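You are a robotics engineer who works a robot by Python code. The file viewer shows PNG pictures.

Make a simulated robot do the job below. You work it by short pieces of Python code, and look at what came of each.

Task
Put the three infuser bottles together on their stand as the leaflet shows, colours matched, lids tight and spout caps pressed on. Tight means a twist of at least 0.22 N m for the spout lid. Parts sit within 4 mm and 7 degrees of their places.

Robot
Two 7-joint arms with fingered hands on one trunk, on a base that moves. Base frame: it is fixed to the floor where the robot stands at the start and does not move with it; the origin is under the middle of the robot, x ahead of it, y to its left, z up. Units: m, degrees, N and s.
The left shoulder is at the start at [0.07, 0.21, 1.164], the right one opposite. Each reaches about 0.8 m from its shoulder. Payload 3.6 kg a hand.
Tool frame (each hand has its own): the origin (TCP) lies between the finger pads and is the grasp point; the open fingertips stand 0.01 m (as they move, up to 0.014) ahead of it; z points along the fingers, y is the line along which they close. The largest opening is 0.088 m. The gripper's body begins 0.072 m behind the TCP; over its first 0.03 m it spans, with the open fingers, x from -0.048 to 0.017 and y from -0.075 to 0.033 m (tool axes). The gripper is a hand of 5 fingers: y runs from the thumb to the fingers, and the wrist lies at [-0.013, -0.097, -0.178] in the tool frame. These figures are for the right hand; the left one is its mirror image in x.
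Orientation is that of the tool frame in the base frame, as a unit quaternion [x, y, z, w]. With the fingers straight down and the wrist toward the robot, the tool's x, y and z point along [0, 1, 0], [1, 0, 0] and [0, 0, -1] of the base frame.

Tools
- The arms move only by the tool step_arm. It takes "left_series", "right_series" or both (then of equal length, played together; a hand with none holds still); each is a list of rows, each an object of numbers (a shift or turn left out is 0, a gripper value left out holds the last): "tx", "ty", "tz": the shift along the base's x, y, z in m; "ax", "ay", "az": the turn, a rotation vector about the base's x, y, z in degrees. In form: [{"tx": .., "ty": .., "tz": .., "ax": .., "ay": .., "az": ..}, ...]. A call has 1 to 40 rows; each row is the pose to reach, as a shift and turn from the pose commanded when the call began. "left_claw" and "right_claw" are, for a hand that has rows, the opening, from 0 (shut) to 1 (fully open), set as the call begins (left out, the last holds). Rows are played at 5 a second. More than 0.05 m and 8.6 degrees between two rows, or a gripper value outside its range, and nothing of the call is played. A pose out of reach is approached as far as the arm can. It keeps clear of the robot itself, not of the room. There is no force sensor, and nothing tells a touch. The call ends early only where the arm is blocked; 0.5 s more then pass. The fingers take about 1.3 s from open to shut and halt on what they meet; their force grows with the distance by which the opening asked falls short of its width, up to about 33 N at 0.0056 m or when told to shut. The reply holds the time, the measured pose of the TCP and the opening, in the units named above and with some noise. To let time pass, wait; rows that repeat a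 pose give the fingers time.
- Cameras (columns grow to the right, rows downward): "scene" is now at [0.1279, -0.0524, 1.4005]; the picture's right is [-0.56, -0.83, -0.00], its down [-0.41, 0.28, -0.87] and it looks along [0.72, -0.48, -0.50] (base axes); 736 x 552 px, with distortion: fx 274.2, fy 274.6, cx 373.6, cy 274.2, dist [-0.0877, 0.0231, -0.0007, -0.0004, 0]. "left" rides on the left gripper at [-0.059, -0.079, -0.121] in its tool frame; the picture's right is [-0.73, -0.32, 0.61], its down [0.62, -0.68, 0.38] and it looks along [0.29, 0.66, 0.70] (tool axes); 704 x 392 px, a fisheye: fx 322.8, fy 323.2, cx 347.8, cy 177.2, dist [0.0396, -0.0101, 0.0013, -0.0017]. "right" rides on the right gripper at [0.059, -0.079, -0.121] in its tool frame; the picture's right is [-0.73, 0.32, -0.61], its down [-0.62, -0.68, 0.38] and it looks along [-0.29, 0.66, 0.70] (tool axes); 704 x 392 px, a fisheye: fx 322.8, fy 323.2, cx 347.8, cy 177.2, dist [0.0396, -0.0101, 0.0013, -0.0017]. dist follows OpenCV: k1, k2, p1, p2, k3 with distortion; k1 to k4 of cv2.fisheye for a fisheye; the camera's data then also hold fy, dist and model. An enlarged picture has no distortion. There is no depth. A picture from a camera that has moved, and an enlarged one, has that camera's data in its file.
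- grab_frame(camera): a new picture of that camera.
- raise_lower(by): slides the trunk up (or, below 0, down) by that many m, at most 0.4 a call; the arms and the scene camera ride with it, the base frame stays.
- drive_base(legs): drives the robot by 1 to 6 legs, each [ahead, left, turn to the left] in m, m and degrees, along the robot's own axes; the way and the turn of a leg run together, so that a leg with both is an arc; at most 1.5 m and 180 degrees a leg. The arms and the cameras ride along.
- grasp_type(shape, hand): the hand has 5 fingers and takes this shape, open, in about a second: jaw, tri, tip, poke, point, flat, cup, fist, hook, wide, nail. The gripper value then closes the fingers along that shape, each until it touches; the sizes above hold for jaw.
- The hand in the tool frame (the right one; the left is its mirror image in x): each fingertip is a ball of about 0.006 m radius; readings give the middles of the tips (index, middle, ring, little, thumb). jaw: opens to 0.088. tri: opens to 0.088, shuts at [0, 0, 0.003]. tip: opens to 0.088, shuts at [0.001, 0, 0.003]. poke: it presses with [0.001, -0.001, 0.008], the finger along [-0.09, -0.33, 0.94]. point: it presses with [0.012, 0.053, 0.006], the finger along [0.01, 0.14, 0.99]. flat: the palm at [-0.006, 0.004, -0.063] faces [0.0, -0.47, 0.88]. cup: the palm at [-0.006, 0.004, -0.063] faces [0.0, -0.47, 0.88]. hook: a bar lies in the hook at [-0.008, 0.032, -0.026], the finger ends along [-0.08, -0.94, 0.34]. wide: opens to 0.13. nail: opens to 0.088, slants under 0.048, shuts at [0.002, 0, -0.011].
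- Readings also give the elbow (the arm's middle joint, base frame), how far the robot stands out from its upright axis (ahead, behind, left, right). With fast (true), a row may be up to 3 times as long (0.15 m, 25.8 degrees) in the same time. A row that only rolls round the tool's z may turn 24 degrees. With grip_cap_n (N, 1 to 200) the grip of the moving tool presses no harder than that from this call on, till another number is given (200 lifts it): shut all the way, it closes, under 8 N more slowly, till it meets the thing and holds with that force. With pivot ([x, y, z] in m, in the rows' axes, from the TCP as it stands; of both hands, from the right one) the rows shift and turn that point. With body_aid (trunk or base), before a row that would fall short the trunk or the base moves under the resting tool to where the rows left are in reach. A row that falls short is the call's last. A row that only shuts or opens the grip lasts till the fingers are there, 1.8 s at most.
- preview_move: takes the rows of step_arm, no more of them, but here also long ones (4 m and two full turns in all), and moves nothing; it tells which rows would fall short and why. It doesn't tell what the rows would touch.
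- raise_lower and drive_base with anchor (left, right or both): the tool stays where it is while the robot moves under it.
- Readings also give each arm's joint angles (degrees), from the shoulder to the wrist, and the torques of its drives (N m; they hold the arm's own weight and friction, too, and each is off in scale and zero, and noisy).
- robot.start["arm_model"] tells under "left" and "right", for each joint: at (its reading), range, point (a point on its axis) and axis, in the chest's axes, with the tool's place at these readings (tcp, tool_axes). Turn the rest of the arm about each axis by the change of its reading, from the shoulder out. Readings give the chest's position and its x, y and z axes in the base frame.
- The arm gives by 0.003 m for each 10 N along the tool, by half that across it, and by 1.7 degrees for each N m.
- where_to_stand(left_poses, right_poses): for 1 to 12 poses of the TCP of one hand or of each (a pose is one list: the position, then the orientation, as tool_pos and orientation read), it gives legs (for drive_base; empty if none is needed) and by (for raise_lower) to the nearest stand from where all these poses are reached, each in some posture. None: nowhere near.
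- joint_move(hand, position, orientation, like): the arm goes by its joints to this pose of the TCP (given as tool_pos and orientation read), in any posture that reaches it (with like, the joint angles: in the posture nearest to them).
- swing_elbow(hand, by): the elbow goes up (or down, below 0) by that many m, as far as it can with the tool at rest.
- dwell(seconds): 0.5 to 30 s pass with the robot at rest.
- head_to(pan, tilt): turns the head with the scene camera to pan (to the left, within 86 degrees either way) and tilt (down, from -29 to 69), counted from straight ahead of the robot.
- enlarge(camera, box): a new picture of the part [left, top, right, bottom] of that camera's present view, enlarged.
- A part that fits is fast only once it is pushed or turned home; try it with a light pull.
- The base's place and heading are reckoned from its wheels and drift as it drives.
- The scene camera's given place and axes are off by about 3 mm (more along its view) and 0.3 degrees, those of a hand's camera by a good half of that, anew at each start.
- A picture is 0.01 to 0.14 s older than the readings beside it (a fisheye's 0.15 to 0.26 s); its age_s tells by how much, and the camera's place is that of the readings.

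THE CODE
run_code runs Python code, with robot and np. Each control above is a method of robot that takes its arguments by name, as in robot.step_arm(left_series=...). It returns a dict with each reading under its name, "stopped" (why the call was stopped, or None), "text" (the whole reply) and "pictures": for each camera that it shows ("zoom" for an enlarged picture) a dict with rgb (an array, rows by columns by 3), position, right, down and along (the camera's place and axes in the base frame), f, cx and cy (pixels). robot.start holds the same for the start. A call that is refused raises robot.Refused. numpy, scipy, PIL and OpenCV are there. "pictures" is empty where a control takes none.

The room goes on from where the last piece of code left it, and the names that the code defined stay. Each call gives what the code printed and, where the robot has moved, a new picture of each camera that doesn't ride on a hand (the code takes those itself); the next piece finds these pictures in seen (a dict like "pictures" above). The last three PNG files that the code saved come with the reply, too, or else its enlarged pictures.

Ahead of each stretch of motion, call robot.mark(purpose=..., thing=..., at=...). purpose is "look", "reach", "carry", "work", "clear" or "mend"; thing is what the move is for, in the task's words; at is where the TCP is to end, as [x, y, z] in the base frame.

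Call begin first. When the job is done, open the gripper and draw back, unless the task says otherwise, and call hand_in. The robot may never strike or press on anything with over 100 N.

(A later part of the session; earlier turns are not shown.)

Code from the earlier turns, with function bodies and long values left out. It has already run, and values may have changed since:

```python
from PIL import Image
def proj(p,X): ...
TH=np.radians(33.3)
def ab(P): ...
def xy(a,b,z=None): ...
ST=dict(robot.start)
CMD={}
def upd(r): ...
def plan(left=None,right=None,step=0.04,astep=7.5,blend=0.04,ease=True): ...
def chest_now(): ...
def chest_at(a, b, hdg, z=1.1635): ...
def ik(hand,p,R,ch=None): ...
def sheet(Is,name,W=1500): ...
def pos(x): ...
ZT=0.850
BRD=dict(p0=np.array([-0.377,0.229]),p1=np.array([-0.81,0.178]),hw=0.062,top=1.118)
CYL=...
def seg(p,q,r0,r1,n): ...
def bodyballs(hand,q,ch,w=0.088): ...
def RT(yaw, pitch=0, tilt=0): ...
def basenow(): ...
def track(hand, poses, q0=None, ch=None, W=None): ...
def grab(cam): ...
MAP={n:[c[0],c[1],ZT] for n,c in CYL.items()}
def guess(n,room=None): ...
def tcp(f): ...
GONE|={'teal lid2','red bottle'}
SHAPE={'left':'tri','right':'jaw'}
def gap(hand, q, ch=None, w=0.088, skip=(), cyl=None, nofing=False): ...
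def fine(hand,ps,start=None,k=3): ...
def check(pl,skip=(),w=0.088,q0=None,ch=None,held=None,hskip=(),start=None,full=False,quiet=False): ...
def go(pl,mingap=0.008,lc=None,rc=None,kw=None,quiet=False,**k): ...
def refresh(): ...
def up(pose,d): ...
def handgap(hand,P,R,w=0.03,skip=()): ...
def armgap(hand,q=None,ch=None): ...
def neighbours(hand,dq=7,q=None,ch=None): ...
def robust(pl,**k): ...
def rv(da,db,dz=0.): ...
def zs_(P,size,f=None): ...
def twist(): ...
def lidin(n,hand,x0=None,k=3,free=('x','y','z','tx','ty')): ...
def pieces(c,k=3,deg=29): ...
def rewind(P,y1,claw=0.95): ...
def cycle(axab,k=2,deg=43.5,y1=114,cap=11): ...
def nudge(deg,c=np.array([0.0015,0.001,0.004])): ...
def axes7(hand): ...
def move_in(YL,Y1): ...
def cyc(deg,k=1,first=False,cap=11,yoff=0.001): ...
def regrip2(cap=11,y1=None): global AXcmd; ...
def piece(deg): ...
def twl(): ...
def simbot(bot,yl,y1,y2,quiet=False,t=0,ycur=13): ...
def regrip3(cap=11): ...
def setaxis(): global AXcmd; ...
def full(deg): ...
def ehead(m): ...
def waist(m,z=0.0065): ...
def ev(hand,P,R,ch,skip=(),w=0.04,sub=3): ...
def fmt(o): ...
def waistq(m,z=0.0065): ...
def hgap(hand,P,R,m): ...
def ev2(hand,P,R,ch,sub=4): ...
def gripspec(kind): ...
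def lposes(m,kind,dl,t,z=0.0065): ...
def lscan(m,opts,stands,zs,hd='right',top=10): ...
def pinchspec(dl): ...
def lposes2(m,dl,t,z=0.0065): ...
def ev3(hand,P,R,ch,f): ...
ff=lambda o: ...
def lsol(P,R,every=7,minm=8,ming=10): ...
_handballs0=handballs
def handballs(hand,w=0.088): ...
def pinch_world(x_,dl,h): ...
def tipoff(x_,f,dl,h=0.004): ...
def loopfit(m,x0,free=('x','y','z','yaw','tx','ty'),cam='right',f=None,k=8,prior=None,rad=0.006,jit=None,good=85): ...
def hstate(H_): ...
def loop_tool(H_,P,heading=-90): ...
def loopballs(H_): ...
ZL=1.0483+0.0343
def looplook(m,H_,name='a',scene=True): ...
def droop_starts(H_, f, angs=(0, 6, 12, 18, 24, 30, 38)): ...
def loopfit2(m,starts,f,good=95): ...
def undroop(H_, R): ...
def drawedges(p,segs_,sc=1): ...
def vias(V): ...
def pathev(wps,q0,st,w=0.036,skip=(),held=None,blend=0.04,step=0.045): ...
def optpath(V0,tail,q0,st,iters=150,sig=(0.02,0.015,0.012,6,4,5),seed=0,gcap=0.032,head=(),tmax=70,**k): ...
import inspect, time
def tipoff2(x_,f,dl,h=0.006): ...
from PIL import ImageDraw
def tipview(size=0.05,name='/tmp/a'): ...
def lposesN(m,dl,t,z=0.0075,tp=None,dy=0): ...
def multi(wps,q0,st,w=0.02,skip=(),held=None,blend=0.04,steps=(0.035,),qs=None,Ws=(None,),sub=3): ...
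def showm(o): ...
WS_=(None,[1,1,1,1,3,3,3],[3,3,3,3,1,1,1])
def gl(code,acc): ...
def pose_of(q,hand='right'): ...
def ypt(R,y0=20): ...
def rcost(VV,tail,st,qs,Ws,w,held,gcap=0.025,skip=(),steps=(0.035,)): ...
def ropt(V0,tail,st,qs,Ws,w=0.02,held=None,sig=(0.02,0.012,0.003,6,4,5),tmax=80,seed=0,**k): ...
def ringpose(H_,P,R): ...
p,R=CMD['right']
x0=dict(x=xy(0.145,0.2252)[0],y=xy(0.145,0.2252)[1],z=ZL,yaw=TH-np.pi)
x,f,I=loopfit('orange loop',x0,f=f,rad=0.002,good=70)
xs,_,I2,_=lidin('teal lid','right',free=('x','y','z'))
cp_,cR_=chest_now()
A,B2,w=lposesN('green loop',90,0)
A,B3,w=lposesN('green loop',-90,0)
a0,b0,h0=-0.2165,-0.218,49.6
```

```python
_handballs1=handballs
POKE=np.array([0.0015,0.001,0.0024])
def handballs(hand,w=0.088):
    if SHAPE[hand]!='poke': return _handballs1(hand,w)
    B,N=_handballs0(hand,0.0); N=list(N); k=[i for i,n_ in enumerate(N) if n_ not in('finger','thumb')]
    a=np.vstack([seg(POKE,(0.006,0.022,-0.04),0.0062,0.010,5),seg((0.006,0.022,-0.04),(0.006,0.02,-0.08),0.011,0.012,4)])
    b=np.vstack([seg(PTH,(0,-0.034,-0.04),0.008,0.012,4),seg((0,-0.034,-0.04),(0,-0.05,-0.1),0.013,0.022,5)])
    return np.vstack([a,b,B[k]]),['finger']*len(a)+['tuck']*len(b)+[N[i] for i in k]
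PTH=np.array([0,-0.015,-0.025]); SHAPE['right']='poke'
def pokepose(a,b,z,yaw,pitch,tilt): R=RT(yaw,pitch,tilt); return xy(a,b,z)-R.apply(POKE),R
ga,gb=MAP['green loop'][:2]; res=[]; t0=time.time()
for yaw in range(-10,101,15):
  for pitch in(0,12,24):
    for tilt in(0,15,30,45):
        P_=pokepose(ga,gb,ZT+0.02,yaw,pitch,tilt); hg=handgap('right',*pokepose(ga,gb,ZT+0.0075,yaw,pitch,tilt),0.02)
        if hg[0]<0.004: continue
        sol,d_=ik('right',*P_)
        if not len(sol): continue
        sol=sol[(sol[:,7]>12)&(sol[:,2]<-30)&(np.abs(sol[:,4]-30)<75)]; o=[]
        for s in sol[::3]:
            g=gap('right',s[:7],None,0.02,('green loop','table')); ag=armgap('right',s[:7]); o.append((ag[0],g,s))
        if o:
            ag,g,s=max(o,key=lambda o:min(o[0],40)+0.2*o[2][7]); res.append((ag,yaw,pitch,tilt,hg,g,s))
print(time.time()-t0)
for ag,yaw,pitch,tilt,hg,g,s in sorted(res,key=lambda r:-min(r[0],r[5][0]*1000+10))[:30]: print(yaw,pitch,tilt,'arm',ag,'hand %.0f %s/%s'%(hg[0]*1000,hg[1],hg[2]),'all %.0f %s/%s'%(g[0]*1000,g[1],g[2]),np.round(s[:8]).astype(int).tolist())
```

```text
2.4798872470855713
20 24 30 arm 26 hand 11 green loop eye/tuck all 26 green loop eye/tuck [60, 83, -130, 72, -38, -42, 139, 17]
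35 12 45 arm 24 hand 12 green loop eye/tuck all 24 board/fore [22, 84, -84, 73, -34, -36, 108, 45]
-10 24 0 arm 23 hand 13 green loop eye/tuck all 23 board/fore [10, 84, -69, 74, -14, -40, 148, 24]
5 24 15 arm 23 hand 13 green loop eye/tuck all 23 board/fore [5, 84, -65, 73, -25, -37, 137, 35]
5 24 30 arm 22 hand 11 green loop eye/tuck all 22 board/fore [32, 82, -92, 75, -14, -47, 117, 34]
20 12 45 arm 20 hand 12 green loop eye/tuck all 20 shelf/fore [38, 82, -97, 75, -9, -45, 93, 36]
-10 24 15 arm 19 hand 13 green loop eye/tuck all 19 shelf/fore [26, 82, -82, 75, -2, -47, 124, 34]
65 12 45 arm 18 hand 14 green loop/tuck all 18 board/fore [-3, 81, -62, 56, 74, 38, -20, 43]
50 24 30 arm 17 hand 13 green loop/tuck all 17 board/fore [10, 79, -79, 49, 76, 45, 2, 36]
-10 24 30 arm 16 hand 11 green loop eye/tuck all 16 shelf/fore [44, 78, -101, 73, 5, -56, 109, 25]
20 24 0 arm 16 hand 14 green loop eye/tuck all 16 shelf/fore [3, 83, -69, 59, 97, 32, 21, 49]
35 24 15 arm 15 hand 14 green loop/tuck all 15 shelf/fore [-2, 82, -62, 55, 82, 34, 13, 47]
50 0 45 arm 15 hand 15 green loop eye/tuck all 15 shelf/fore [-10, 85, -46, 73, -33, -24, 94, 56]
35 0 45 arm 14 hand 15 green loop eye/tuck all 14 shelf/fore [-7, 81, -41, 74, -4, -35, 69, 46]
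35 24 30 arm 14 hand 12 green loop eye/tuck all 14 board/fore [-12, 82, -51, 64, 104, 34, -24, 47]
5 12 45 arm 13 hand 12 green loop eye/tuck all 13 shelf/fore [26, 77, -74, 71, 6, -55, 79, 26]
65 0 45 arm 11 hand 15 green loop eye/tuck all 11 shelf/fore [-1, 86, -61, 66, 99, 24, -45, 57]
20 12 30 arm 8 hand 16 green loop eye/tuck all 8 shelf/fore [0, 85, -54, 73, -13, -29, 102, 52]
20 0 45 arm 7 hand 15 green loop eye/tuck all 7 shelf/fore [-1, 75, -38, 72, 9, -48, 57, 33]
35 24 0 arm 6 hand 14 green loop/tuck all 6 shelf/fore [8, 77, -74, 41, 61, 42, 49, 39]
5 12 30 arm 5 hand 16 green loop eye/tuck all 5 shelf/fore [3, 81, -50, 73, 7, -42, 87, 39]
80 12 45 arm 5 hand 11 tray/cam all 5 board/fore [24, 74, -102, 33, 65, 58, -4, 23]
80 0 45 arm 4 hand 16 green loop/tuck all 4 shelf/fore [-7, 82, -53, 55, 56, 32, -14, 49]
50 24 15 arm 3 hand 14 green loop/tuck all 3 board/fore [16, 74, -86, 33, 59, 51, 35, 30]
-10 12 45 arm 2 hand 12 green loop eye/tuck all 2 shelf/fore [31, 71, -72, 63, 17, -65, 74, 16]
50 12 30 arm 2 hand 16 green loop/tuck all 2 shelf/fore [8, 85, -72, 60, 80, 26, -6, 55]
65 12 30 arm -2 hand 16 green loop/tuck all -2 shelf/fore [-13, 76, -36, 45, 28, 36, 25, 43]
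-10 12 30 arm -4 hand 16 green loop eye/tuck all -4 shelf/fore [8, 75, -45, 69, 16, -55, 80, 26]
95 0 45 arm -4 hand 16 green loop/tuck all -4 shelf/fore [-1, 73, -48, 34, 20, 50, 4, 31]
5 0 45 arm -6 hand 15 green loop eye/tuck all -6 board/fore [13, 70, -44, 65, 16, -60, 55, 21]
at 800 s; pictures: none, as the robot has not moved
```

```python
SHAPE['right']='nail'; q0=np.array(ST['right_joint angles'])
MID=[-0.15,0.39,0.895,6,10,8]
VA=optpath([[0.04,0.31,1.12,8,-4,-12],[-0.088,0.33,0.96,12,-4,-5]],vias([MID]),q0,CMD['right'],iters=200,tmax=30,w=0.036)
plA=plan(right=vias(list(VA)+[MID]),blend=0.04); c=check(plA,w=0.036,full=True); qM=c['right']; stM=plA['right'][-1]
SHAPE['right']='poke'
def tipvia(a,b,z,yaw,pitch,tilt): P_,R_=pokepose(a,b,z,yaw,pitch,tilt); return [*ab(P_),yaw,pitch,tilt]
for att in((5,24,15),(5,24,30),(10,24,22),(0,24,10),(-10,24,0),(15,28,25),(5,30,15)):
    o=multi(vias([[-0.28,0.455,0.875,att[0],att[1]*0.9,att[2]*0.9],tipvia(ga,gb,ZT+0.02,*att)]),qM,stM,qs=neighbours('right',q=qM),Ws=(None,[1,1,1,1,3,3,3]),skip=('green loop',)); print(att); showm(o)
```

```text
start [20.517  0.027  0.005 10.    11.562]
end [13.654  0.033  0.002 10.    11.906] [95, 59, -147, 109, 21, -69, 129] 199
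[[0.043, 0.301, 1.147, 1.531, -10.895, -10.898], [-0.125, 0.334, 0.945, 4.968, 3.061, -1.115]]
right rows 13 gap 30 mm teal lid spout/thumb row 0 | margin 0 j3 row 12 | miss 0.0001 | end q [95, 59, -147, 109, 21, -69, 128] elbow [-0.33  0.29  1.28]
    [125, 18, -133, 100, 88, -75, 121] 35 teal lid spout/thumb
    [128, 29, -135, 106, 85, -70, 120] 53 purple lid spout/thumb
    [131, 39, -137, 110, 83, -66, 116] 54 purple lid spout/thumb
    [132, 46, -140, 114, 77, -63, 116] 49 purple lid spout/thumb
    [130, 48, -144, 118, 70, -63, 120] 37 purple lid/thumb
    [128, 52, -146, 121, 61, -64, 123] 38 purple lid/thumb
    [123, 56, -147, 123, 53, -66, 124] 47 shelf/finger
    [118, 60, -147, 124, 44, -68, 126] 38 purple lid spout/cam
    [112, 63, -147, 124, 36, -69, 127] 32 purple lid/cam
    [106, 65, -147, 122, 29, -70, 128] 44 purple lid/cam
    [100, 63, -147, 117, 24, -69, 128] 57 purple bottle/cam
    [97, 61, -147, 112, 22, -69, 128] 55 table/thumb
    [95, 59, -147, 109, 21, -69, 128] 46 table/thumb
(5, 24, 15)
   gap 6 board/fore margin 0 miss 0.000 dq 6 [75, 81, -147, 73, -23, -41, 150]
   gap 6 board/fore margin 0 miss 0.000 dq 6 [75, 81, -147, 73, -23, -41, 150]
   gap 6 board/fore margin 0 miss 0.000 dq 7 [75, 81, -147, 73, -23, -41, 150]
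   gap 6 board/fore margin 0 miss 0.000 dq 7 [75, 81, -147, 73, -23, -41, 150]
   gap 6 board/fore margin 0 miss 0.000 dq 6 [75, 81, -147, 73, -23, -41, 150]
   gap 6 board/fore margin 0 miss 0.000 dq 6 [75, 81, -147, 73, -23, -41, 150]
(5, 24, 30)
   gap 14 table/finger margin 0 miss 0.000 dq 5 [75, 77, -147, 75, -11, -49, 129]
   gap 14 table/finger margin 0 miss 0.000 dq 5 [75, 77, -147, 75, -11, -49, 129]
   gap 14 table/finger margin 0 miss 0.000 dq 7 [75, 77, -147, 75, -11, -49, 129]
   gap 14 table/finger margin 0 miss 0.000 dq 7 [75, 77, -147, 75, -11, -49, 129]
   gap 14 table/finger margin 0 miss 0.000 dq 5 [75, 77, -147, 75, -11, -49, 129]
   gap 14 table/finger margin 0 miss 0.000 dq 5 [75, 77, -147, 75, -11, -49, 129]
(10, 24, 22)
   gap 5 board/fore margin 0 miss 0.000 dq 6 [75, 81, -147, 73, -26, -42, 144]
   gap 5 board/fore margin 0 miss 0.000 dq 6 [75, 81, -147, 73, -26, -42, 144]
   gap 5 board/fore margin 0 miss 0.000 dq 7 [75, 81, -147, 73, -26, -42, 144]
   gap 5 board/fore margin 0 miss 0.000 dq 7 [75, 81, -147, 73, -26, -42, 144]
   gap 5 board/fore margin 0 miss 0.000 dq 6 [75, 81, -147, 73, -26, -42, 144]
   gap 5 board/fore margin 0 miss 0.000 dq 6 [75, 81, -147, 73, -26, -42, 144]
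(0, 24, 10)
   gap 8 board/fore margin 0 miss 0.000 dq 6 [76, 81, -147, 74, -19, -41, 153]
   gap 8 board/fore margin 0 miss 0.000 dq 6 [76, 81, -147, 74, -19, -41, 153]
   gap 8 board/fore margin 0 miss 0.000 dq 7 [76, 81, -147, 74, -19, -41, 153]
   gap 8 board/fore margin 0 miss 0.000 dq 7 [76, 81, -147, 74, -19, -41, 153]
   gap 8 board/fore margin 0 miss 0.000 dq 6 [76, 81, -147, 74, -19, -41, 153]
   gap 8 board/fore margin 0 miss 0.000 dq 6 [76, 81, -147, 74, -19, -41, 153]
(-10, 24, 0)
   gap 11 board/fore margin 0 miss 0.000 dq 6 [76, 81, -147, 74, -13, -42, 162]
   gap 11 board/fore margin 0 miss 0.000 dq 6 [76, 80, -147, 74, -13, -42, 162]
   gap 11 board/fore margin 0 miss 0.000 dq 7 [76, 81, -147, 74, -13, -42, 161]
   gap 11 board/fore margin 0 miss 0.000 dq 7 [76, 81, -147, 74, -13, -42, 161]
   gap 9 board/fore margin 1 miss 0.000 dq 6 [76, 81, -146, 74, -13, -42, 161]
   gap 10 board/fore margin 0 miss 0.000 dq 6 [76, 80, -147, 74, -13, -42, 162]
(15, 28, 25)
   gap -3 board/fore margin 0 miss 0.000 dq 8 [70, 79, -147, 71, -35, -48, 151]
   gap -3 board/fore margin 0 miss 0.000 dq 8 [69, 79, -147, 71, -35, -48, 151]
   gap -3 board/fore margin 0 miss 0.000 dq 8 [70, 79, -147, 71, -35, -48, 151]
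   gap -3 board/fore margin 0 miss 0.000 dq 8 [70, 79, -147, 71, -35, -48, 151]
   gap -3 board/fore margin 0 miss 0.000 dq 8 [70, 79, -147, 71, -35, -48, 151]
   gap -3 board/fore margin 0 miss 0.000 dq 8 [70, 79, -147, 71, -35, -48, 151]
(5, 30, 15)
   gap -1 board/fore margin 0 miss 0.000 dq 7 [70, 79, -147, 72, -28, -49, 158]
   gap -1 board/fore margin 0 miss 0.000 dq 7 [70, 78, -147, 72, -28, -49, 158]
   gap -1 board/fore margin 0 miss 0.000 dq 7 [70, 78, -147, 72, -28, -49, 158]
   gap -1 board/fore margin 0 miss 0.000 dq 7 [70, 78, -147, 72, -28, -49, 158]
   gap -1 board/fore margin 0 miss 0.000 dq 7 [70, 79, -147, 72, -28, -49, 158]
   gap -1 board/fore margin 0 miss 0.000 dq 7 [70, 78, -147, 72, -28, -49, 158]
at 800 s; pictures: none, as the robot has not moved
```

```python
stM=vias([MID])[0]; sol,d_=ik('right',*stM); sol=sol[(sol[:,7]>8)&(sol[:,2]<-20)&(np.abs(sol[:,4]-30)<70)]; sol=sol[np.argsort(sol[:,0])]
for s in sol[::2]:
    print(np.round(s[:8]).astype(int).tolist(),np.round(ab(s[8:]),2),armgap('right',s[:7])[:2])
    for att in((5,24,15),(5,24,28)):
        o=multi(vias([[-0.28,0.455,0.875,att[0],att[1]*0.9,att[2]*0.9],tipvia(ga,gb,ZT+0.02,*att)]),s[:7],stM,skip=('green loop','table')); showm(o)
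```

```text
[76, 68, -121, 109, 17, -73, 116, 8] [-0.38  0.28  1.24] (56, 'board')
   gap -2 board/fore margin 9 miss 0.000 dq 6 [63, 83, -131, 73, -24, -40, 146]
   gap 4 board/fore margin 8 miss 0.000 dq 5 [65, 80, -133, 75, -13, -47, 127]
[85, 65, -133, 109, 19, -71, 121, 10] [-0.36  0.29  1.26] (73, 'board')
   gap 4 board/fore margin 4 miss 0.000 dq 6 [73, 82, -143, 73, -24, -41, 149]
   gap 11 board/fore margin 1 miss 0.000 dq 5 [75, 78, -146, 75, -12, -48, 131]
at 800 s; pictures: none, as the robot has not moved
```

```python
def fam(P_,lo=-40,hi=90):
    sol,d_=ik('right',*P_); sol=sol[(sol[:,7]>3)&(sol[:,2]<-20)&(sol[:,5]<0)&(sol[:,0]>lo)&(sol[:,0]<hi)&(sol[:,6]>0)]; sol=sol[np.argsort(sol[:,0])]
    return ' | '.join('%d,%d,%d z%.2f %d%s'%(s[0],s[1],s[2],s[10],*[(g[0],g[1][0]) for g in [armgap('right',s[:7])]][0]) for s in sol)
for att in((20,24,30),(5,24,15),(5,24,30),(35,12,45),(20,18,38),(10,20,25),(25,24,38),(10,24,38)):
    print(att,fam(pokepose(ga,gb,ZT+0.012,*att)))
print(BRD)
```

```text
(20, 24, 30) -26,76,-23 z1.21 -11b | -23,77,-29 z1.21 -6b | -18,78,-36 z1.21 -1b | -12,80,-44 z1.22 3b | -4,81,-55 z1.22 8b | 5,82,-67 z1.23 12b | 18,82,-82 z1.23 17b | 31,82,-98 z1.23 21b | 43,82,-112 z1.24 24b | 53,81,-125 z1.24 28b | 61,80,-135 z1.24 28s | 67,78,-143 z1.24 26s
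(5, 24, 15) -25,76,-22 z1.21 -6b | -22,78,-28 z1.21 0b | -17,79,-35 z1.22 5b | -10,81,-44 z1.22 10b | -1,82,-56 z1.23 14b | 10,82,-70 z1.23 19b | 24,83,-86 z1.23 23b | 38,83,-103 z1.24 24s | 51,82,-118 z1.24 22s | 61,81,-131 z1.24 21s | 69,80,-141 z1.25 19s
(5, 24, 30) -20,72,-21 z1.19 -20b | -18,73,-26 z1.19 -15b | -14,75,-32 z1.20 -10b | -10,76,-38 z1.20 -5b | -5,78,-46 z1.21 0b | 1,79,-55 z1.21 4b | 10,80,-66 z1.22 9b | 20,80,-78 z1.22 14b | 31,80,-92 z1.23 18b | 41,80,-105 z1.23 22b | 51,79,-116 z1.23 26b | 59,78,-127 z1.24 25s | 66,77,-136 z1.24 24s | 71,76,-143 z1.24 22s
(35, 12, 45) -24,76,-23 z1.21 -8b | -21,77,-29 z1.21 -3b | -16,79,-36 z1.22 2b | -9,80,-45 z1.22 7b | -1,81,-57 z1.22 12b | 10,82,-70 z1.23 16b | 23,82,-86 z1.23 20b | 37,82,-102 z1.24 25b | 49,82,-116 z1.24 26s | 59,81,-129 z1.24 24s | 66,80,-139 z1.24 23s
(20, 18, 38) -23,74,-21 z1.20 -14b | -20,76,-26 z1.20 -8b | -16,77,-33 z1.21 -3b | -11,79,-40 z1.21 2b | -4,80,-49 z1.22 7b | 4,81,-61 z1.22 12b | 15,81,-74 z1.23 16b | 27,82,-89 z1.23 21b | 40,82,-104 z1.23 25b | 51,81,-118 z1.24 25s | 60,80,-129 z1.24 23s | 67,79,-138 z1.24 22s
(10, 20, 25) -22,77,-24 z1.21 -2b | -18,78,-30 z1.21 3b | -13,80,-38 z1.22 8b | -6,81,-47 z1.22 13b | 3,82,-59 z1.23 18b | 16,83,-74 z1.23 22s | 30,83,-91 z1.24 20s | 45,82,-108 z1.24 19s | 57,82,-122 z1.24 17s | 66,81,-134 z1.25 15s | 73,79,-143 z1.25 14s
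(25, 24, 38) -27,73,-21 z1.20 -21b | -24,75,-26 z1.20 -16b | -21,76,-32 z1.20 -12b | -16,78,-38 z1.21 -7b | -11,79,-47 z1.21 -2b | -3,80,-57 z1.22 3b | 5,81,-68 z1.22 7b | 16,81,-81 z1.22 11b | 27,81,-95 z1.23 15b | 38,81,-109 z1.23 19b | 48,80,-121 z1.23 22b | 56,79,-131 z1.23 25b | 62,78,-139 z1.24 28b
(10, 24, 38) -19,71,-23 z1.18 -23b | -16,73,-28 z1.19 -19b | -13,74,-34 z1.19 -14b | -9,76,-40 z1.20 -10b | -4,77,-48 z1.20 -5b | 2,78,-57 z1.21 0b | 10,79,-67 z1.21 4b | 19,79,-78 z1.22 8b | 29,79,-90 z1.22 13b | 38,79,-102 z1.22 17b | 47,79,-113 z1.23 21b | 55,78,-123 z1.23 24b | 61,77,-132 z1.23 27b | 67,75,-140 z1.24 29s
{'p0': array([-0.376,  0.253]), 'p1': array([-0.8,  0.2]), 'hw': 0.088, 'top': 1.114, 'hb': 0.045}
at 800 s; pictures: none, as the robot has not moved
```

```python
MID=[-0.15,0.385,0.895,10,-2,0]
SHAPE['right']='nail'
VA=optpath([[0.04,0.31,1.125,8,-8,-12],[-0.088,0.33,0.96,12,-8,-7]],vias([MID]),q0,CMD['right'],iters=200,tmax=25,w=0.036)
plA=plan(right=vias(list(VA)+[MID]),blend=0.04); c=check(plA,w=0.036,full=True); qM=c['right']; stM=plA['right'][-1]
SHAPE['right']='poke'
sol,d_=ik('right',*stM); sol=sol[(sol[:,7]>3)&(sol[:,2]<-20)&(np.abs(sol[:,4]-30)<70)]; QM=[sol[np.abs(sol[:,0]-j).argmin(),:7] for j in(85,75,95)]; print(np.round(QM).astype(int).tolist())
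ENDG=tipvia(ga,gb,ZT+0.022,20,20,32)
VG=ropt([[-0.26,0.43,0.875,10,2,8],[-0.36,0.49,0.874,15,12,22]],vias([ENDG]),stM,QM,(None,),tmax=60,skip=('table',),gcap=0.03,sig=(0.02,0.012,0.0,6,4,5))
showm(multi(vias(list(VG)+[ENDG]),QM[0],stM,qs=QM,Ws=WS_,skip=('table','green loop')))
```

```text
start [14.407  0.032  0.037 10.    11.484]
end [11.261  0.035  0.052 11.    14.87 ] [99, 68, -146, 108, 28, -51, 117] 199
[[0.011, 0.3, 1.123, 8.016, -30.976, -5.55], [-0.124, 0.324, 0.938, 18.517, -7.535, -7.361]]
right rows 14 gap 28 mm teal lid spout/thumb row 0 | margin 0 j3 row 10 | miss 0.0001 | end q [99, 68, -146, 108, 28, -51, 117] elbow [-0.38  0.28  1.29]
    [123, 17, -133, 98, 90, -76, 119] 32 teal lid spout/thumb
    [124, 26, -133, 101, 91, -72, 113] 43 orange loop eye/thumb
    [125, 34, -133, 103, 93, -69, 105] 37 purple lid spout/thumb
    [125, 42, -132, 103, 97, -67, 96] 39 purple lid spout/thumb
    [125, 50, -133, 102, 100, -66, 86] 50 purple lid spout/thumb
    [124, 55, -135, 106, 94, -62, 85] 46 purple lid/thumb
    [124, 59, -139, 112, 84, -59, 89] 38 shelf/fold
    [123, 63, -143, 116, 73, -55, 93] 35 shelf/fold
    [120, 67, -146, 119, 61, -53, 97] 38 shelf/fold
    [116, 72, -147, 120, 49, -51, 101] 48 shelf/palm
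    [110, 74, -147, 119, 37, -49, 105] 61 shelf/palm
    [104, 72, -147, 115, 31, -49, 111] 66 shelf/palm
    [101, 69, -147, 110, 29, -50, 115] 56 table/finger
    [99, 68, -146, 108, 28, -51, 117] 49 table/finger
[[88, 73, -131, 108, 29, -54, 110], [73, 75, -113, 108, 28, -56, 105], [93, 71, -138, 108, 29, -52, 113]]
start [ 3.705  0.011  0.042  9.785  1.    11.   ]
end [ 1.312  0.011  3.186 13.225  1.    11.   ] 189 [[-0.197, 0.445, 0.875, 17.911, -2.307, 4.691], [-0.317, 0.499, 0.874, 34.521, 8.099, 17.657]]
   gap 12 shelf/fore margin 9 miss 0.000 dq 13 [69, 83, -138, 74, -30, -40, 130]
   gap 11 shelf/fore margin 5 miss 0.000 dq 13 [72, 82, -142, 74, -29, -40, 131]
   gap 12 shelf/fore margin 9 miss 0.000 dq 13 [61, 84, -128, 74, -30, -39, 128]
   gap 12 shelf/wrist margin 25 miss 0.000 dq 13 [55, 84, -122, 74, -30, -39, 127]
   gap 12 shelf/wrist margin 22 miss 0.000 dq 13 [58, 84, -125, 74, -30, -39, 128]
   gap 12 shelf/wrist margin 26 miss 0.000 dq 13 [48, 84, -114, 74, -30, -38, 126]
   gap 11 shelf/fore margin 3 miss 0.000 dq 13 [73, 82, -144, 74, -29, -40, 132]
   gap 11 shelf/fore margin 0 miss 0.000 dq 13 [75, 81, -147, 74, -29, -41, 132]
   gap 11 shelf/fore margin 2 miss 0.000 dq 12 [65, 83, -133, 74, -30, -39, 129]
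at 800 s; pictures: none, as the robot has not moved
```

```python
SHAPE['right']='nail'
VA=[[0.035,0.305,1.128,8,-10,-10],[-0.10,0.33,0.96,13,-7,-7]]
plA=plan(right=vias(list(VA)+[MID]),blend=0.04); c=check(plA,w=0.036); print(robust(plA,w=0.036))
robot.mark(purpose='reach',thing='green loop',at=[float(v) for v in xy(ga,gb,ZT+0.0075)])
r=go(plA,w=0.036,mingap=0.02)
upd(robot.grasp_type(shape='poke',hand='right')); SHAPE['right']='poke'; print(ST['right_fingertips'],ST['right_width'],ST['right_joint angles'])
f=grab('right'); sheet([Image.fromarray(f['rgb']).point(lambda v:min(255,int(v*1.5))),zs_(CMD['right'][0]+[0,0,0.04],0.2).point(lambda v:min(255,int(v*1.5)))],'/tmp/a')
```

```text
right rows 12 gap 29 mm teal lid spout/thumb row 0 | margin 0 j3 row 9 | miss 0.0001 | end q [100, 68, -147, 108, 28, -51, 118] elbow [-0.37  0.28  1.29]
   right gap 29 margin 0 miss 0.000 end [100, 68, -147, 108, 28, -51, 118]
   right gap 29 margin 0 miss 0.000 end [100, 68, -147, 108, 28, -51, 118]
   right gap 29 margin 0 miss 0.000 end [100, 68, -147, 108, 28, -51, 118]
0.02883914194743316
right rows 12 gap 29 mm teal lid spout/thumb row 0 | margin 0 j3 row 9 | miss 0.0001 | end q [100, 68, -147, 108, 28, -51, 118] elbow [-0.37  0.28  1.29]
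t 803.8 stopped=None
 left p [ 0.7573 -0.3058  1.1219] err(mm) [ 0.7 -2.3  1.9] aerr [ 0.1 -0.2  0.1] w 0.0867 q [23, 54, -27, 140, 43, -65, 86] elb [0.53 0.06 1.13]
 right p [ 0.6819 -0.8356  0.8945] err(mm) [-0.4 -2.  -0.5] aerr [ 0.1 -0.1 -0.2] w 0.0353 q [82, 74, -124, 109, 28, -55, 108] elb [ 0.41 -0.88  1.26]
NOTE ["right joints allow a turn about the tool's z of: [120.0, -50.0]"]
[[0.0017, 0.0019, 0.0032], [-0.008, -0.0024, -0.0345], [-0.0214, -0.0064, -0.0421], [-0.032, -0.008, -0.0449], [0.0098, 0.002, -0.032]] 0.0001 [82.5, 74.2, -123.7, 108.8, 28.4, -55.2, 107.7]
at 805 s; pictures: scene, a.png
```

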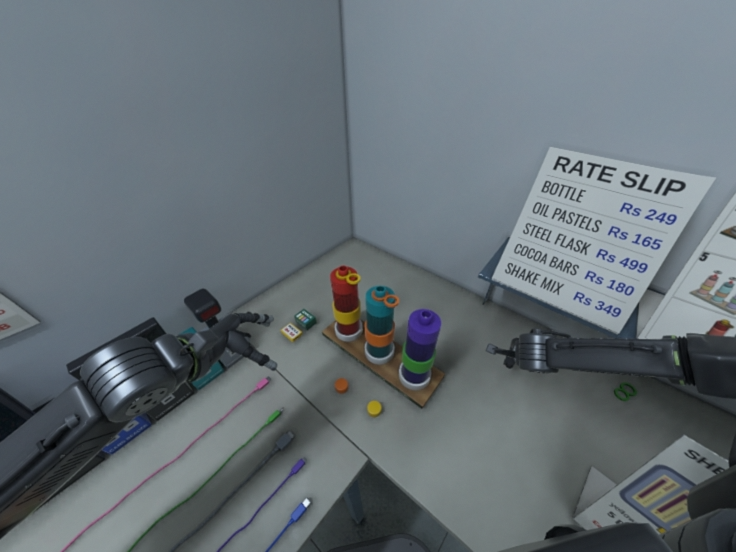

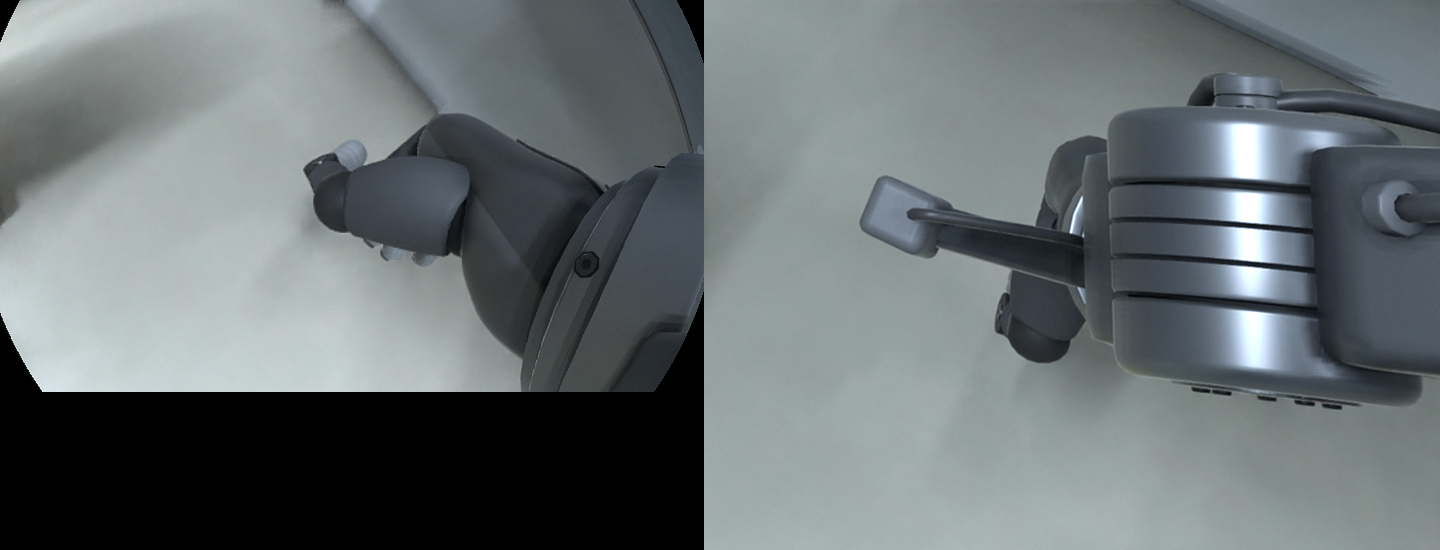

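```python
POKE=np.array([0.0015,0.001,0.003])
def handballs(hand,w=0.088):
    if SHAPE[hand]!='poke': return _handballs1(hand,w)
    B,N=_handballs0(hand,0.0); N=list(N); k=[i for i,n_ in enumerate(N) if n_ not in('finger','thumb')]
    a=np.vstack([seg(POKE,(0.006,0.022,-0.04),0.0062,0.010,5),seg((0.006,0.022,-0.04),(0.006,0.02,-0.08),0.011,0.012,4)])
    b=np.vstack([seg((0.01,0.002,-0.032),(0.011,-0.018,-0.028),0.007,0.010,3),seg((0.011,-0.018,-0.028),(0.007,-0.034,-0.043),0.010,0.013,3),seg((0.007,-0.034,-0.043),(0,-0.045,-0.1),0.013,0.02,5)])
    return np.vstack([a,b,B[k]]),['finger']*len(a)+['tuck']*len(b)+[N[i] for i in k]
p,R=tcp(f); B_,N_=handballs('right'); I=Image.fromarray(f['rgb']).point(lambda v:min(255,int(v*1.5))).resize((1408,784)); D=ImageDraw.Draw(I)
for b_,n_ in zip(B_,N_):
    if n_ in('tuck','finger'):
        X=p+R.apply(b_[:3]); u=proj(f,X)*2; rr=2*323*b_[3]/np.linalg.norm(X-f['position']); D.ellipse([u[0]-rr,u[1]-rr,u[0]+rr,u[1]+rr],outline=(0,255,0) if n_=='tuck' else (255,0,0))
I.save('/tmp/a.png')
q0=np.array(ST['right_joint angles']); QM=neighbours('right')
for att in((20,24,30),(22,24,33),(28,20,38),(35,14,45),(25,26,32)):
    P_=pokepose(ga,gb,ZT+0.007,*att); B_,N_=handballs('right'); X=ab(P_[1].apply(B_[:,:3])+P_[0]); N_=np.array(N_); h=X[:,2]-B_[:,3]-ZT
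    print(att,{n_:round(h[N_==n_].min()*1000) for n_ in set(N_)}); print('   ',fam(pokepose(ga,gb,ZT+0.018,*att),lo=25))
```

```text
(20, 24, 30) {np.str_('finger'): 1, np.str_('cam'): 29, np.str_('palm'): 62, np.str_('fold'): 32, np.str_('wrist'): 62, np.str_('tuck'): 10}
    32,84,-98 z1.24 23b | 48,83,-117 z1.24 26b | 61,82,-131 z1.24 27s | 69,81,-142 z1.25 26s
(22, 24, 33) {np.str_('finger'): 1, np.str_('cam'): 24, np.str_('palm'): 60, np.str_('fold'): 32, np.str_('wrist'): 60, np.str_('tuck'): 9}
    31,84,-97 z1.24 22b | 46,83,-115 z1.24 24b | 58,82,-129 z1.24 27b | 67,81,-140 z1.24 28s
(28, 20, 38) {np.str_('finger'): 1, np.str_('cam'): 23, np.str_('palm'): 58, np.str_('fold'): 31, np.str_('wrist'): 62, np.str_('tuck'): 9}
    33,84,-99 z1.24 23b | 49,83,-117 z1.24 26b | 61,82,-132 z1.24 27s | 70,81,-143 z1.25 25s
(35, 14, 45) {np.str_('finger'): 1, np.str_('cam'): 18, np.str_('palm'): 53, np.str_('fold'): 30, np.str_('wrist'): 61, np.str_('tuck'): 8}
    36,84,-101 z1.24 24b | 52,83,-119 z1.24 27b | 63,82,-133 z1.25 25s
(25, 26, 32) {np.str_('finger'): 1, np.str_('cam'): 22, np.str_('palm'): 60, np.str_('fold'): 31, np.str_('wrist'): 57, np.str_('tuck'): 9}
    25,83,-93 z1.23 19b | 40,83,-110 z1.24 22b | 52,82,-125 z1.24 25b | 61,81,-136 z1.24 28b
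at 805 s; pictures: a.png
```

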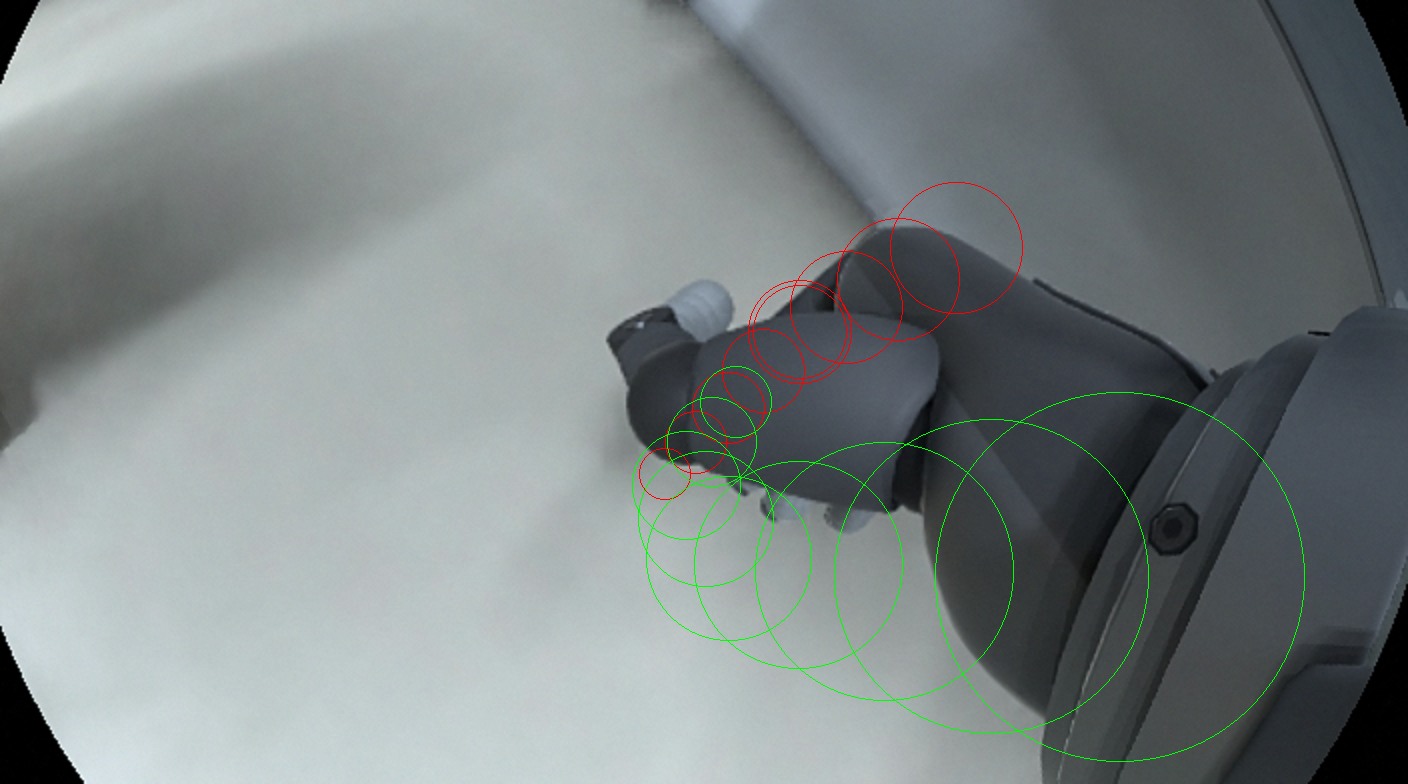

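```python
ENDG=tipvia(ga,gb,ZT+0.021,21,24,31)
QM=[q0]+[sol[np.abs(sol[:,0]-j).argmin(),:7] for j in(73,90)]
VG=ropt([[-0.24,0.43,0.876,15,0,6],[-0.35,0.49,0.874,24,12,20]],vias([ENDG]),CMD['right'],QM,(None,),tmax=70,skip=('table','green loop'),gcap=0.03,sig=(0.02,0.012,0.0,6,4,5))
showm(multi(vias(list(VG)+[ENDG]),q0,CMD['right'],qs=QM,Ws=WS_,skip=('table','green loop')))
plG=plan(right=vias(list(VG)+[ENDG]),blend=0.04,step=0.035); c=check(plG,w=0.02,full=True)
```

```text
start [-3.962  0.015  3.62  11.115  1.    11.   ]
end [-10.42    0.019   9.375  13.875   1.     12.   ] 174 [[-0.235, 0.438, 0.876, 18.385, -2.743, 2.416], [-0.252, 0.507, 0.874, 17.486, 19.074, 9.665]]
   gap 19 green loop eye/tuck margin 15 miss 0.000 dq 14 [61, 83, -132, 73, -39, -42, 138]
   gap 19 green loop eye/tuck margin 11 miss 0.000 dq 14 [64, 83, -136, 73, -38, -43, 139]
   gap 19 green loop eye/tuck margin 18 miss 0.000 dq 14 [52, 84, -121, 73, -39, -42, 137]
   gap 19 green loop eye/tuck margin 25 miss 0.000 dq 14 [53, 84, -122, 73, -39, -42, 137]
   gap 19 green loop eye/tuck margin 22 miss 0.000 dq 14 [56, 84, -125, 73, -39, -42, 137]
   gap 19 green loop eye/tuck margin 26 miss 0.000 dq 14 [44, 84, -112, 73, -40, -41, 135]
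   gap 19 green loop eye/tuck margin 9 miss 0.000 dq 14 [66, 83, -138, 73, -38, -43, 139]
   gap 19 green loop eye/tuck margin 5 miss 0.000 dq 14 [69, 82, -142, 73, -38, -43, 140]
   gap 19 green loop eye/tuck margin 10 miss 0.000 dq 13 [56, 84, -126, 73, -39, -42, 137]
right rows 12 gap 10 mm green loop/finger row 10 | margin 15 j3 row 11 | miss 0.0001 | end q [61, 83, -132, 73, -39, -42, 138] elbow [-0.46  0.24  1.25]
    [83, 76, -124, 107, 28, -51, 104] 32 table/finger
    [83, 79, -126, 103, 28, -45, 98] 26 table/finger
    [82, 82, -127, 99, 27, -38, 94] 20 table/finger
    [79, 82, -127, 96, 15, -36, 101] 16 table/finger
    [75, 80, -126, 93, 2, -38, 112] 16 table/finger
    [72, 79, -125, 89, -10, -41, 121] 15 table/finger
    [70, 81, -126, 87, -17, -41, 124] 15 table/finger
    [68, 82, -127, 85, -22, -41, 126] 15 table/finger
    [66, 83, -128, 82, -28, -41, 129] 15 table/finger
    [64, 84, -130, 78, -33, -41, 133] 15 table/finger
    [62, 83, -131, 74, -37, -42, 136] 10 green loop/finger
    [61, 83, -132, 73, -39, -42, 138] 10 green loop/finger
at 805 s; pictures: none, as the robot has not moved
```

```python
def gapto(pl,name,w=0.02):
    ps=fine('right',pl['right'],None,2); tr=track('right',ps); ch=chest_now(); o=[]
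    for q,e in tr:
        X,N=bodyballs('right',q,ch,w); Pp=ab(X[:,:3]); c=CYL[name]; q_=np.c_[np.hypot(Pp[:,0]-c[0],Pp[:,1]-c[1])-c[2],np.maximum(c[3]-Pp[:,2],Pp[:,2]-c[4])]; d_=np.linalg.norm(np.maximum(q_,0),axis=1)-X[:,3]; o.append((d_.min(),N[d_.argmin()]))
    return min(o)
print(gapto(plG,'green cap'))
for VG2 in([[-0.24,0.435,0.876,18,0,4],[-0.30,0.505,0.874,18,18,14]],[[-0.245,0.44,0.876,18,2,4],[-0.32,0.515,0.874,19,19,18]],[[-0.28,0.47,0.875,18,9,9]]):
    print(VG2); showm(multi(vias(list(VG2)+[ENDG]),q0,CMD['right'],qs=QM,skip=('table','green loop'),blend=0.06)); pl_=plan(right=vias(VG2+[ENDG]),blend=0.06,step=0.035); print(gapto(pl_,'green cap'))
```

```text
(np.float64(0.022413346566347785), 'finger')
[[-0.24, 0.435, 0.876, 18, 0, 4], [-0.3, 0.505, 0.874, 18, 18, 14]]
   gap 19 green loop eye/tuck margin 13 miss 0.000 dq 12 [63, 83, -134, 73, -38, -43, 138]
   gap 19 green loop eye/tuck margin 23 miss 0.000 dq 12 [54, 84, -124, 73, -39, -42, 137]
   gap 19 green loop eye/tuck margin 7 miss 0.000 dq 12 [68, 82, -140, 73, -38, -43, 140]
(np.float64(0.04217675376070165), 'finger')
[[-0.245, 0.44, 0.876, 18, 2, 4], [-0.32, 0.515, 0.874, 19, 19, 18]]
   gap 19 green loop eye/tuck margin 13 miss 0.000 dq 11 [63, 83, -134, 73, -38, -43, 138]
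   gap 19 green loop eye/tuck margin 23 miss 0.000 dq 11 [54, 84, -124, 73, -39, -42, 137]
   gap 19 green loop eye/tuck margin 7 miss 0.000 dq 11 [68, 82, -140, 73, -38, -43, 140]
(np.float64(0.043570850912622), 'finger')
[[-0.28, 0.47, 0.875, 18, 9, 9]]
   gap 18 board/fore margin 12 miss 0.000 dq 9 [64, 83, -135, 73, -38, -43, 139]
   gap 16 board/fore margin 22 miss 0.000 dq 9 [55, 84, -125, 73, -39, -42, 137]
   gap 19 board/fore margin 5 miss 0.000 dq 9 [69, 82, -142, 73, -38, -43, 140]
(np.float64(0.044200029242076125), 'finger')
at 805 s; pictures: none, as the robot has not moved
```

```python
VG=[[-0.245,0.44,0.876,18,2,4],[-0.32,0.515,0.874,19,19,18]]
plG=plan(right=vias(VG+[ENDG]),blend=0.06,step=0.035)
r=go(plG,w=0.02,mingap=0.009); twist(); print(ST['right_fingertips'],ST['right_joint torques'])
f=grab('right'); x,f,I=loopfit('green loop',guess('green loop'),f=f,free=('x','y','z','yaw'),rad=0.003,good=60)
p,R=tcp(f); Tp=p+R.apply(ST['right_fingertips'][0]); print('tip minus ring',np.round((ab(Tp)-ab(pos(x)))*1000,1))
sheet([Image.fromarray(f['rgb']).point(lambda v:min(255,int(v*1.5))),I,zs_(pos(x)+[0,0,0.01],0.2).point(lambda v:min(255,int(v*1.6)))],'/tmp/a')
```

```text
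right rows 11 gap 10 mm green loop/finger row 10 | margin 13 j3 row 10 | miss 0.0001 | end q [63, 83, -134, 73, -38, -43, 138] elbow [-0.46  0.24  1.25]
t 808.3 stopped=None
 left p [ 0.7572 -0.3063  1.1219] err(mm) [ 0.6 -2.8  1.9] aerr [ 0.1 -0.2  0.1] w 0.0867 q [23, 54, -27, 140, 43, -65, 86] elb [0.53 0.06 1.13]
 right p [ 0.528  -1.1205  0.8719] err(mm) [-1.   1.6 -1.8] aerr [ 0.2  0.2 -0. ] w 0.0001 q [57, 84, -126, 74, -38, -42, 136] elb [ 0.34 -0.88  1.25]
NOTE ["right joints allow a turn about the tool's z of: [120.0, -40.0]"]
 left err [ 0.6 -2.8  1.9] aerr [ 0.11 -0.17  0.11] wrist [-0.31, 0.61, -0.02] | right err [-1.   1.6 -1.8] aerr [ 0.19  0.18 -0.04] wrist [-0.06, -0.53, -0.07] |
[[0.0026, -0.0004, 0.0015], [-0.0079, -0.0027, -0.0401], [-0.021, -0.0055, -0.0467], [-0.0321, -0.0078, -0.0517], [0.0051, -0.0021, -0.0341]] [3.6, 8.24, 1.97, -1.82, -0.06, -0.53, -0.07]
  right green loop [-0.4384  0.5463  0.8508] eye heading 144.5 lean [0. 0.] in 61/69 {'x': 0.07, 'y': 0.22, 'z': 0.09, 'yaw': 3.94}
tip minus ring [ 3.  -3.4 19.7]
at 808 s; pictures: scene, a.png
```

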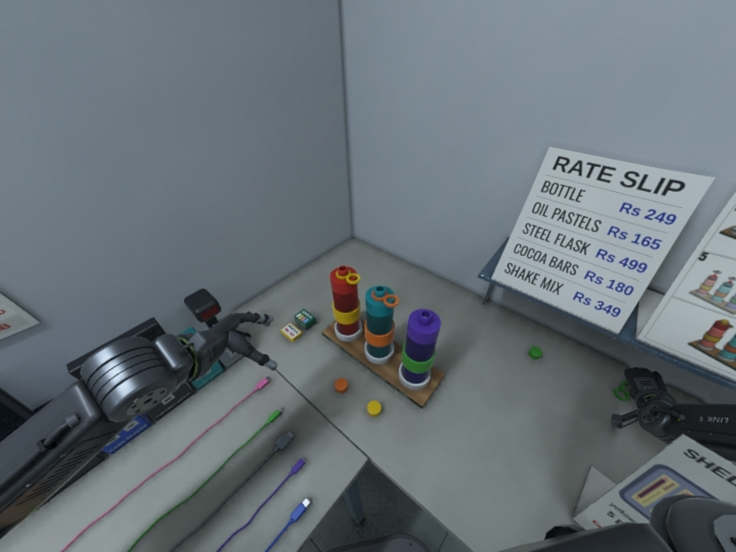

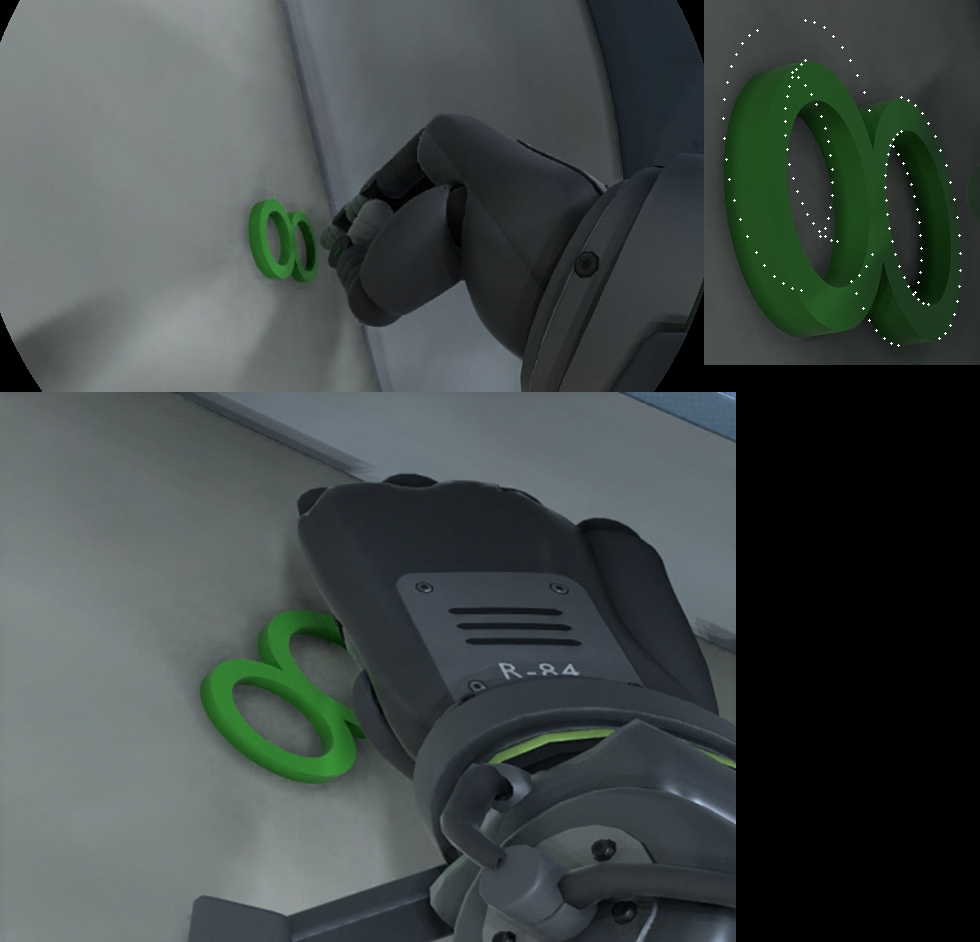

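```python
x,f,I=loopfit('green loop',guess('green loop'),f=grab('right'),free=('x','y','z'),rad=0.004,good=100,k=14,jit=dict(x=0.002,y=0.002,z=0.001))
p,R=tcp(f); Tp=p+R.apply([0.002,0.0007,0.0024]); print('tip minus ring',np.round((ab(Tp)-ab(pos(x)))*1000,1))
I.save('/tmp/a.png'); tipview(0.07,'/tmp/b')
```

```text
right green loop [-0.4384  0.5464  0.8508] eye heading 154.7 lean [0. 0.] in 123/124 {'x': 0.04, 'y': 0.1, 'z': 0.05}
tip minus ring [ 2.8 -1.9 19.7]
at 808 s; pictures: a.png, b.png
```

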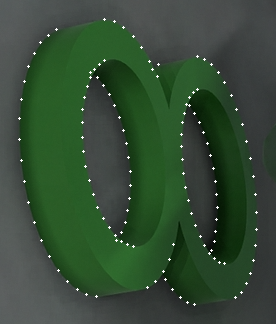

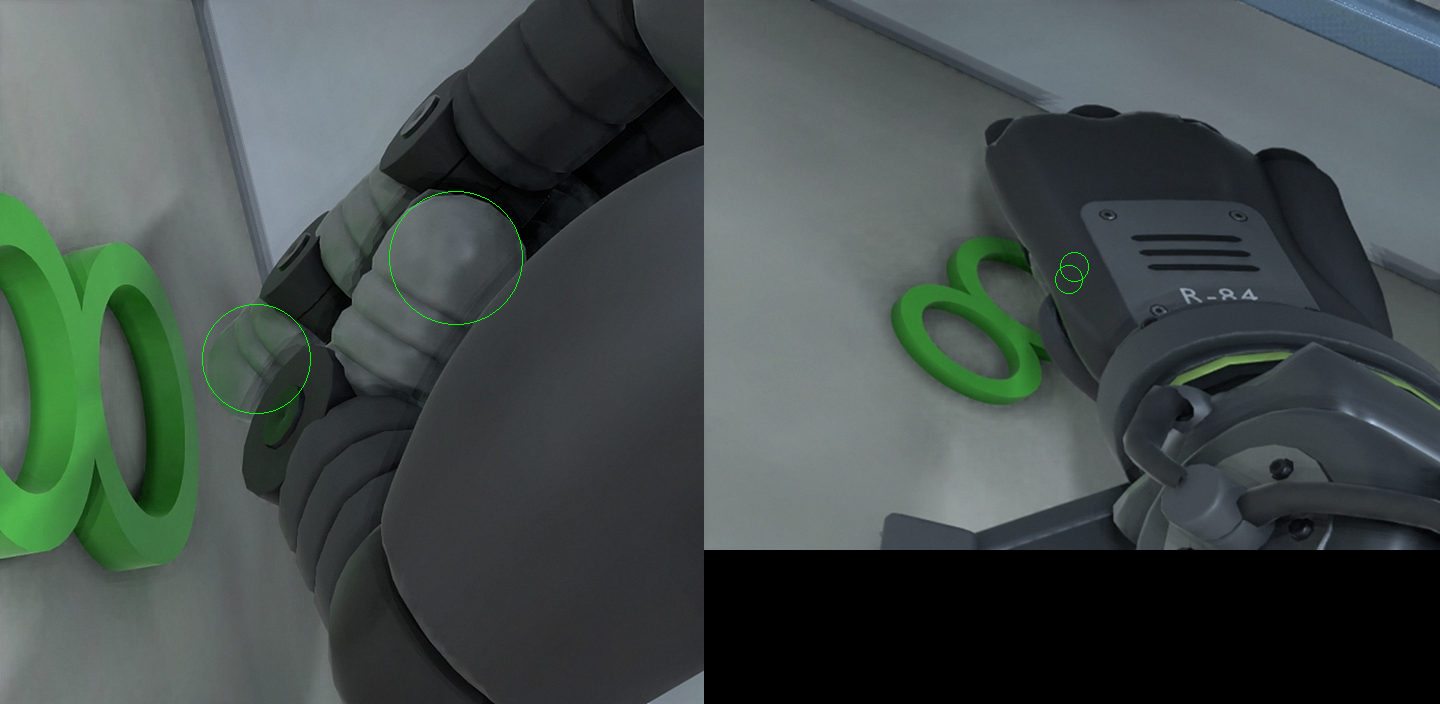

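```python
POKE=np.array([0.0017,0.0008,0.0024]); ZD=0.8562
TQ0=np.array(ST['right_joint torques'])
P1=pokepose(ga-0.001,gb+0.001,ZD+0.0005,21,24,31)
r=go({'right':[up(P1,0.008),up(P1,0.003),P1,P1]},w=0.02,skip=('green loop','table'),mingap=0.003); twist(); print(TQ0,ST['right_joint torques'],ST['right_fingertips'][0])
x,f,I=loopfit('green loop',guess('green loop'),f=grab('right'),free=('x','y','z'),rad=0.004,good=100,k=10,jit=dict(x=0.002,y=0.002,z=0.001))
p,R=tcp(f); Tp=p+R.apply(POKE); print('tip minus ring',np.round((ab(Tp)-ab(pos(x)))*1000,1))
tipview(0.08,'/tmp/b')
```

```text
right rows 4 gap 4 mm green loop eye/tuck row 2 | margin 20 j3 row 2 | miss 0.0001 | end q [54, 80, -127, 69, -39, -43, 141] elbow [-0.45  0.25  1.23]
t 809.6 stopped=None
 left p [ 0.7571 -0.3059  1.1219] err(mm) [ 0.5 -2.4  1.9] aerr [ 0.1 -0.2  0.1] w 0.0867 q [23, 54, -27, 140, 43, -65, 86] elb [0.53 0.06 1.13]
 right p [ 0.5284 -1.1233  0.8585] err(mm) [-0.4  0.8 -0.7] aerr [ 0.   0.2 -0.2] w 0.0001 q [54, 80, -127, 70, -38, -43, 140] elb [ 0.35 -0.88  1.23]
NOTE ["right joints allow a turn about the tool's z of: [140.0, -50.0]"]
 left err [ 0.5 -2.4  1.9] aerr [ 0.11 -0.17  0.11] wrist [-0.27, 0.64, 0.01] | right err [-0.4  0.8 -0.7] aerr [ 0.01  0.15 -0.25] wrist [0.05, -0.25, -0.04] |
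[ 3.6   8.24  1.97 -1.82 -0.06 -0.53 -0.07] [3.76, 7.81, 1.62, -1.81, 0.05, -0.25, -0.04] [0.0024, 0.0016, 0.0032]
  right green loop [-0.436   0.5463  0.8497] eye heading 154.7 lean [0. 0.] in 90/98 {'x': 0.05, 'y': 0.12, 'z': 0.05}
tip minus ring [0.4 1.1 6.1]
at 810 s; pictures: scene, b.png
```

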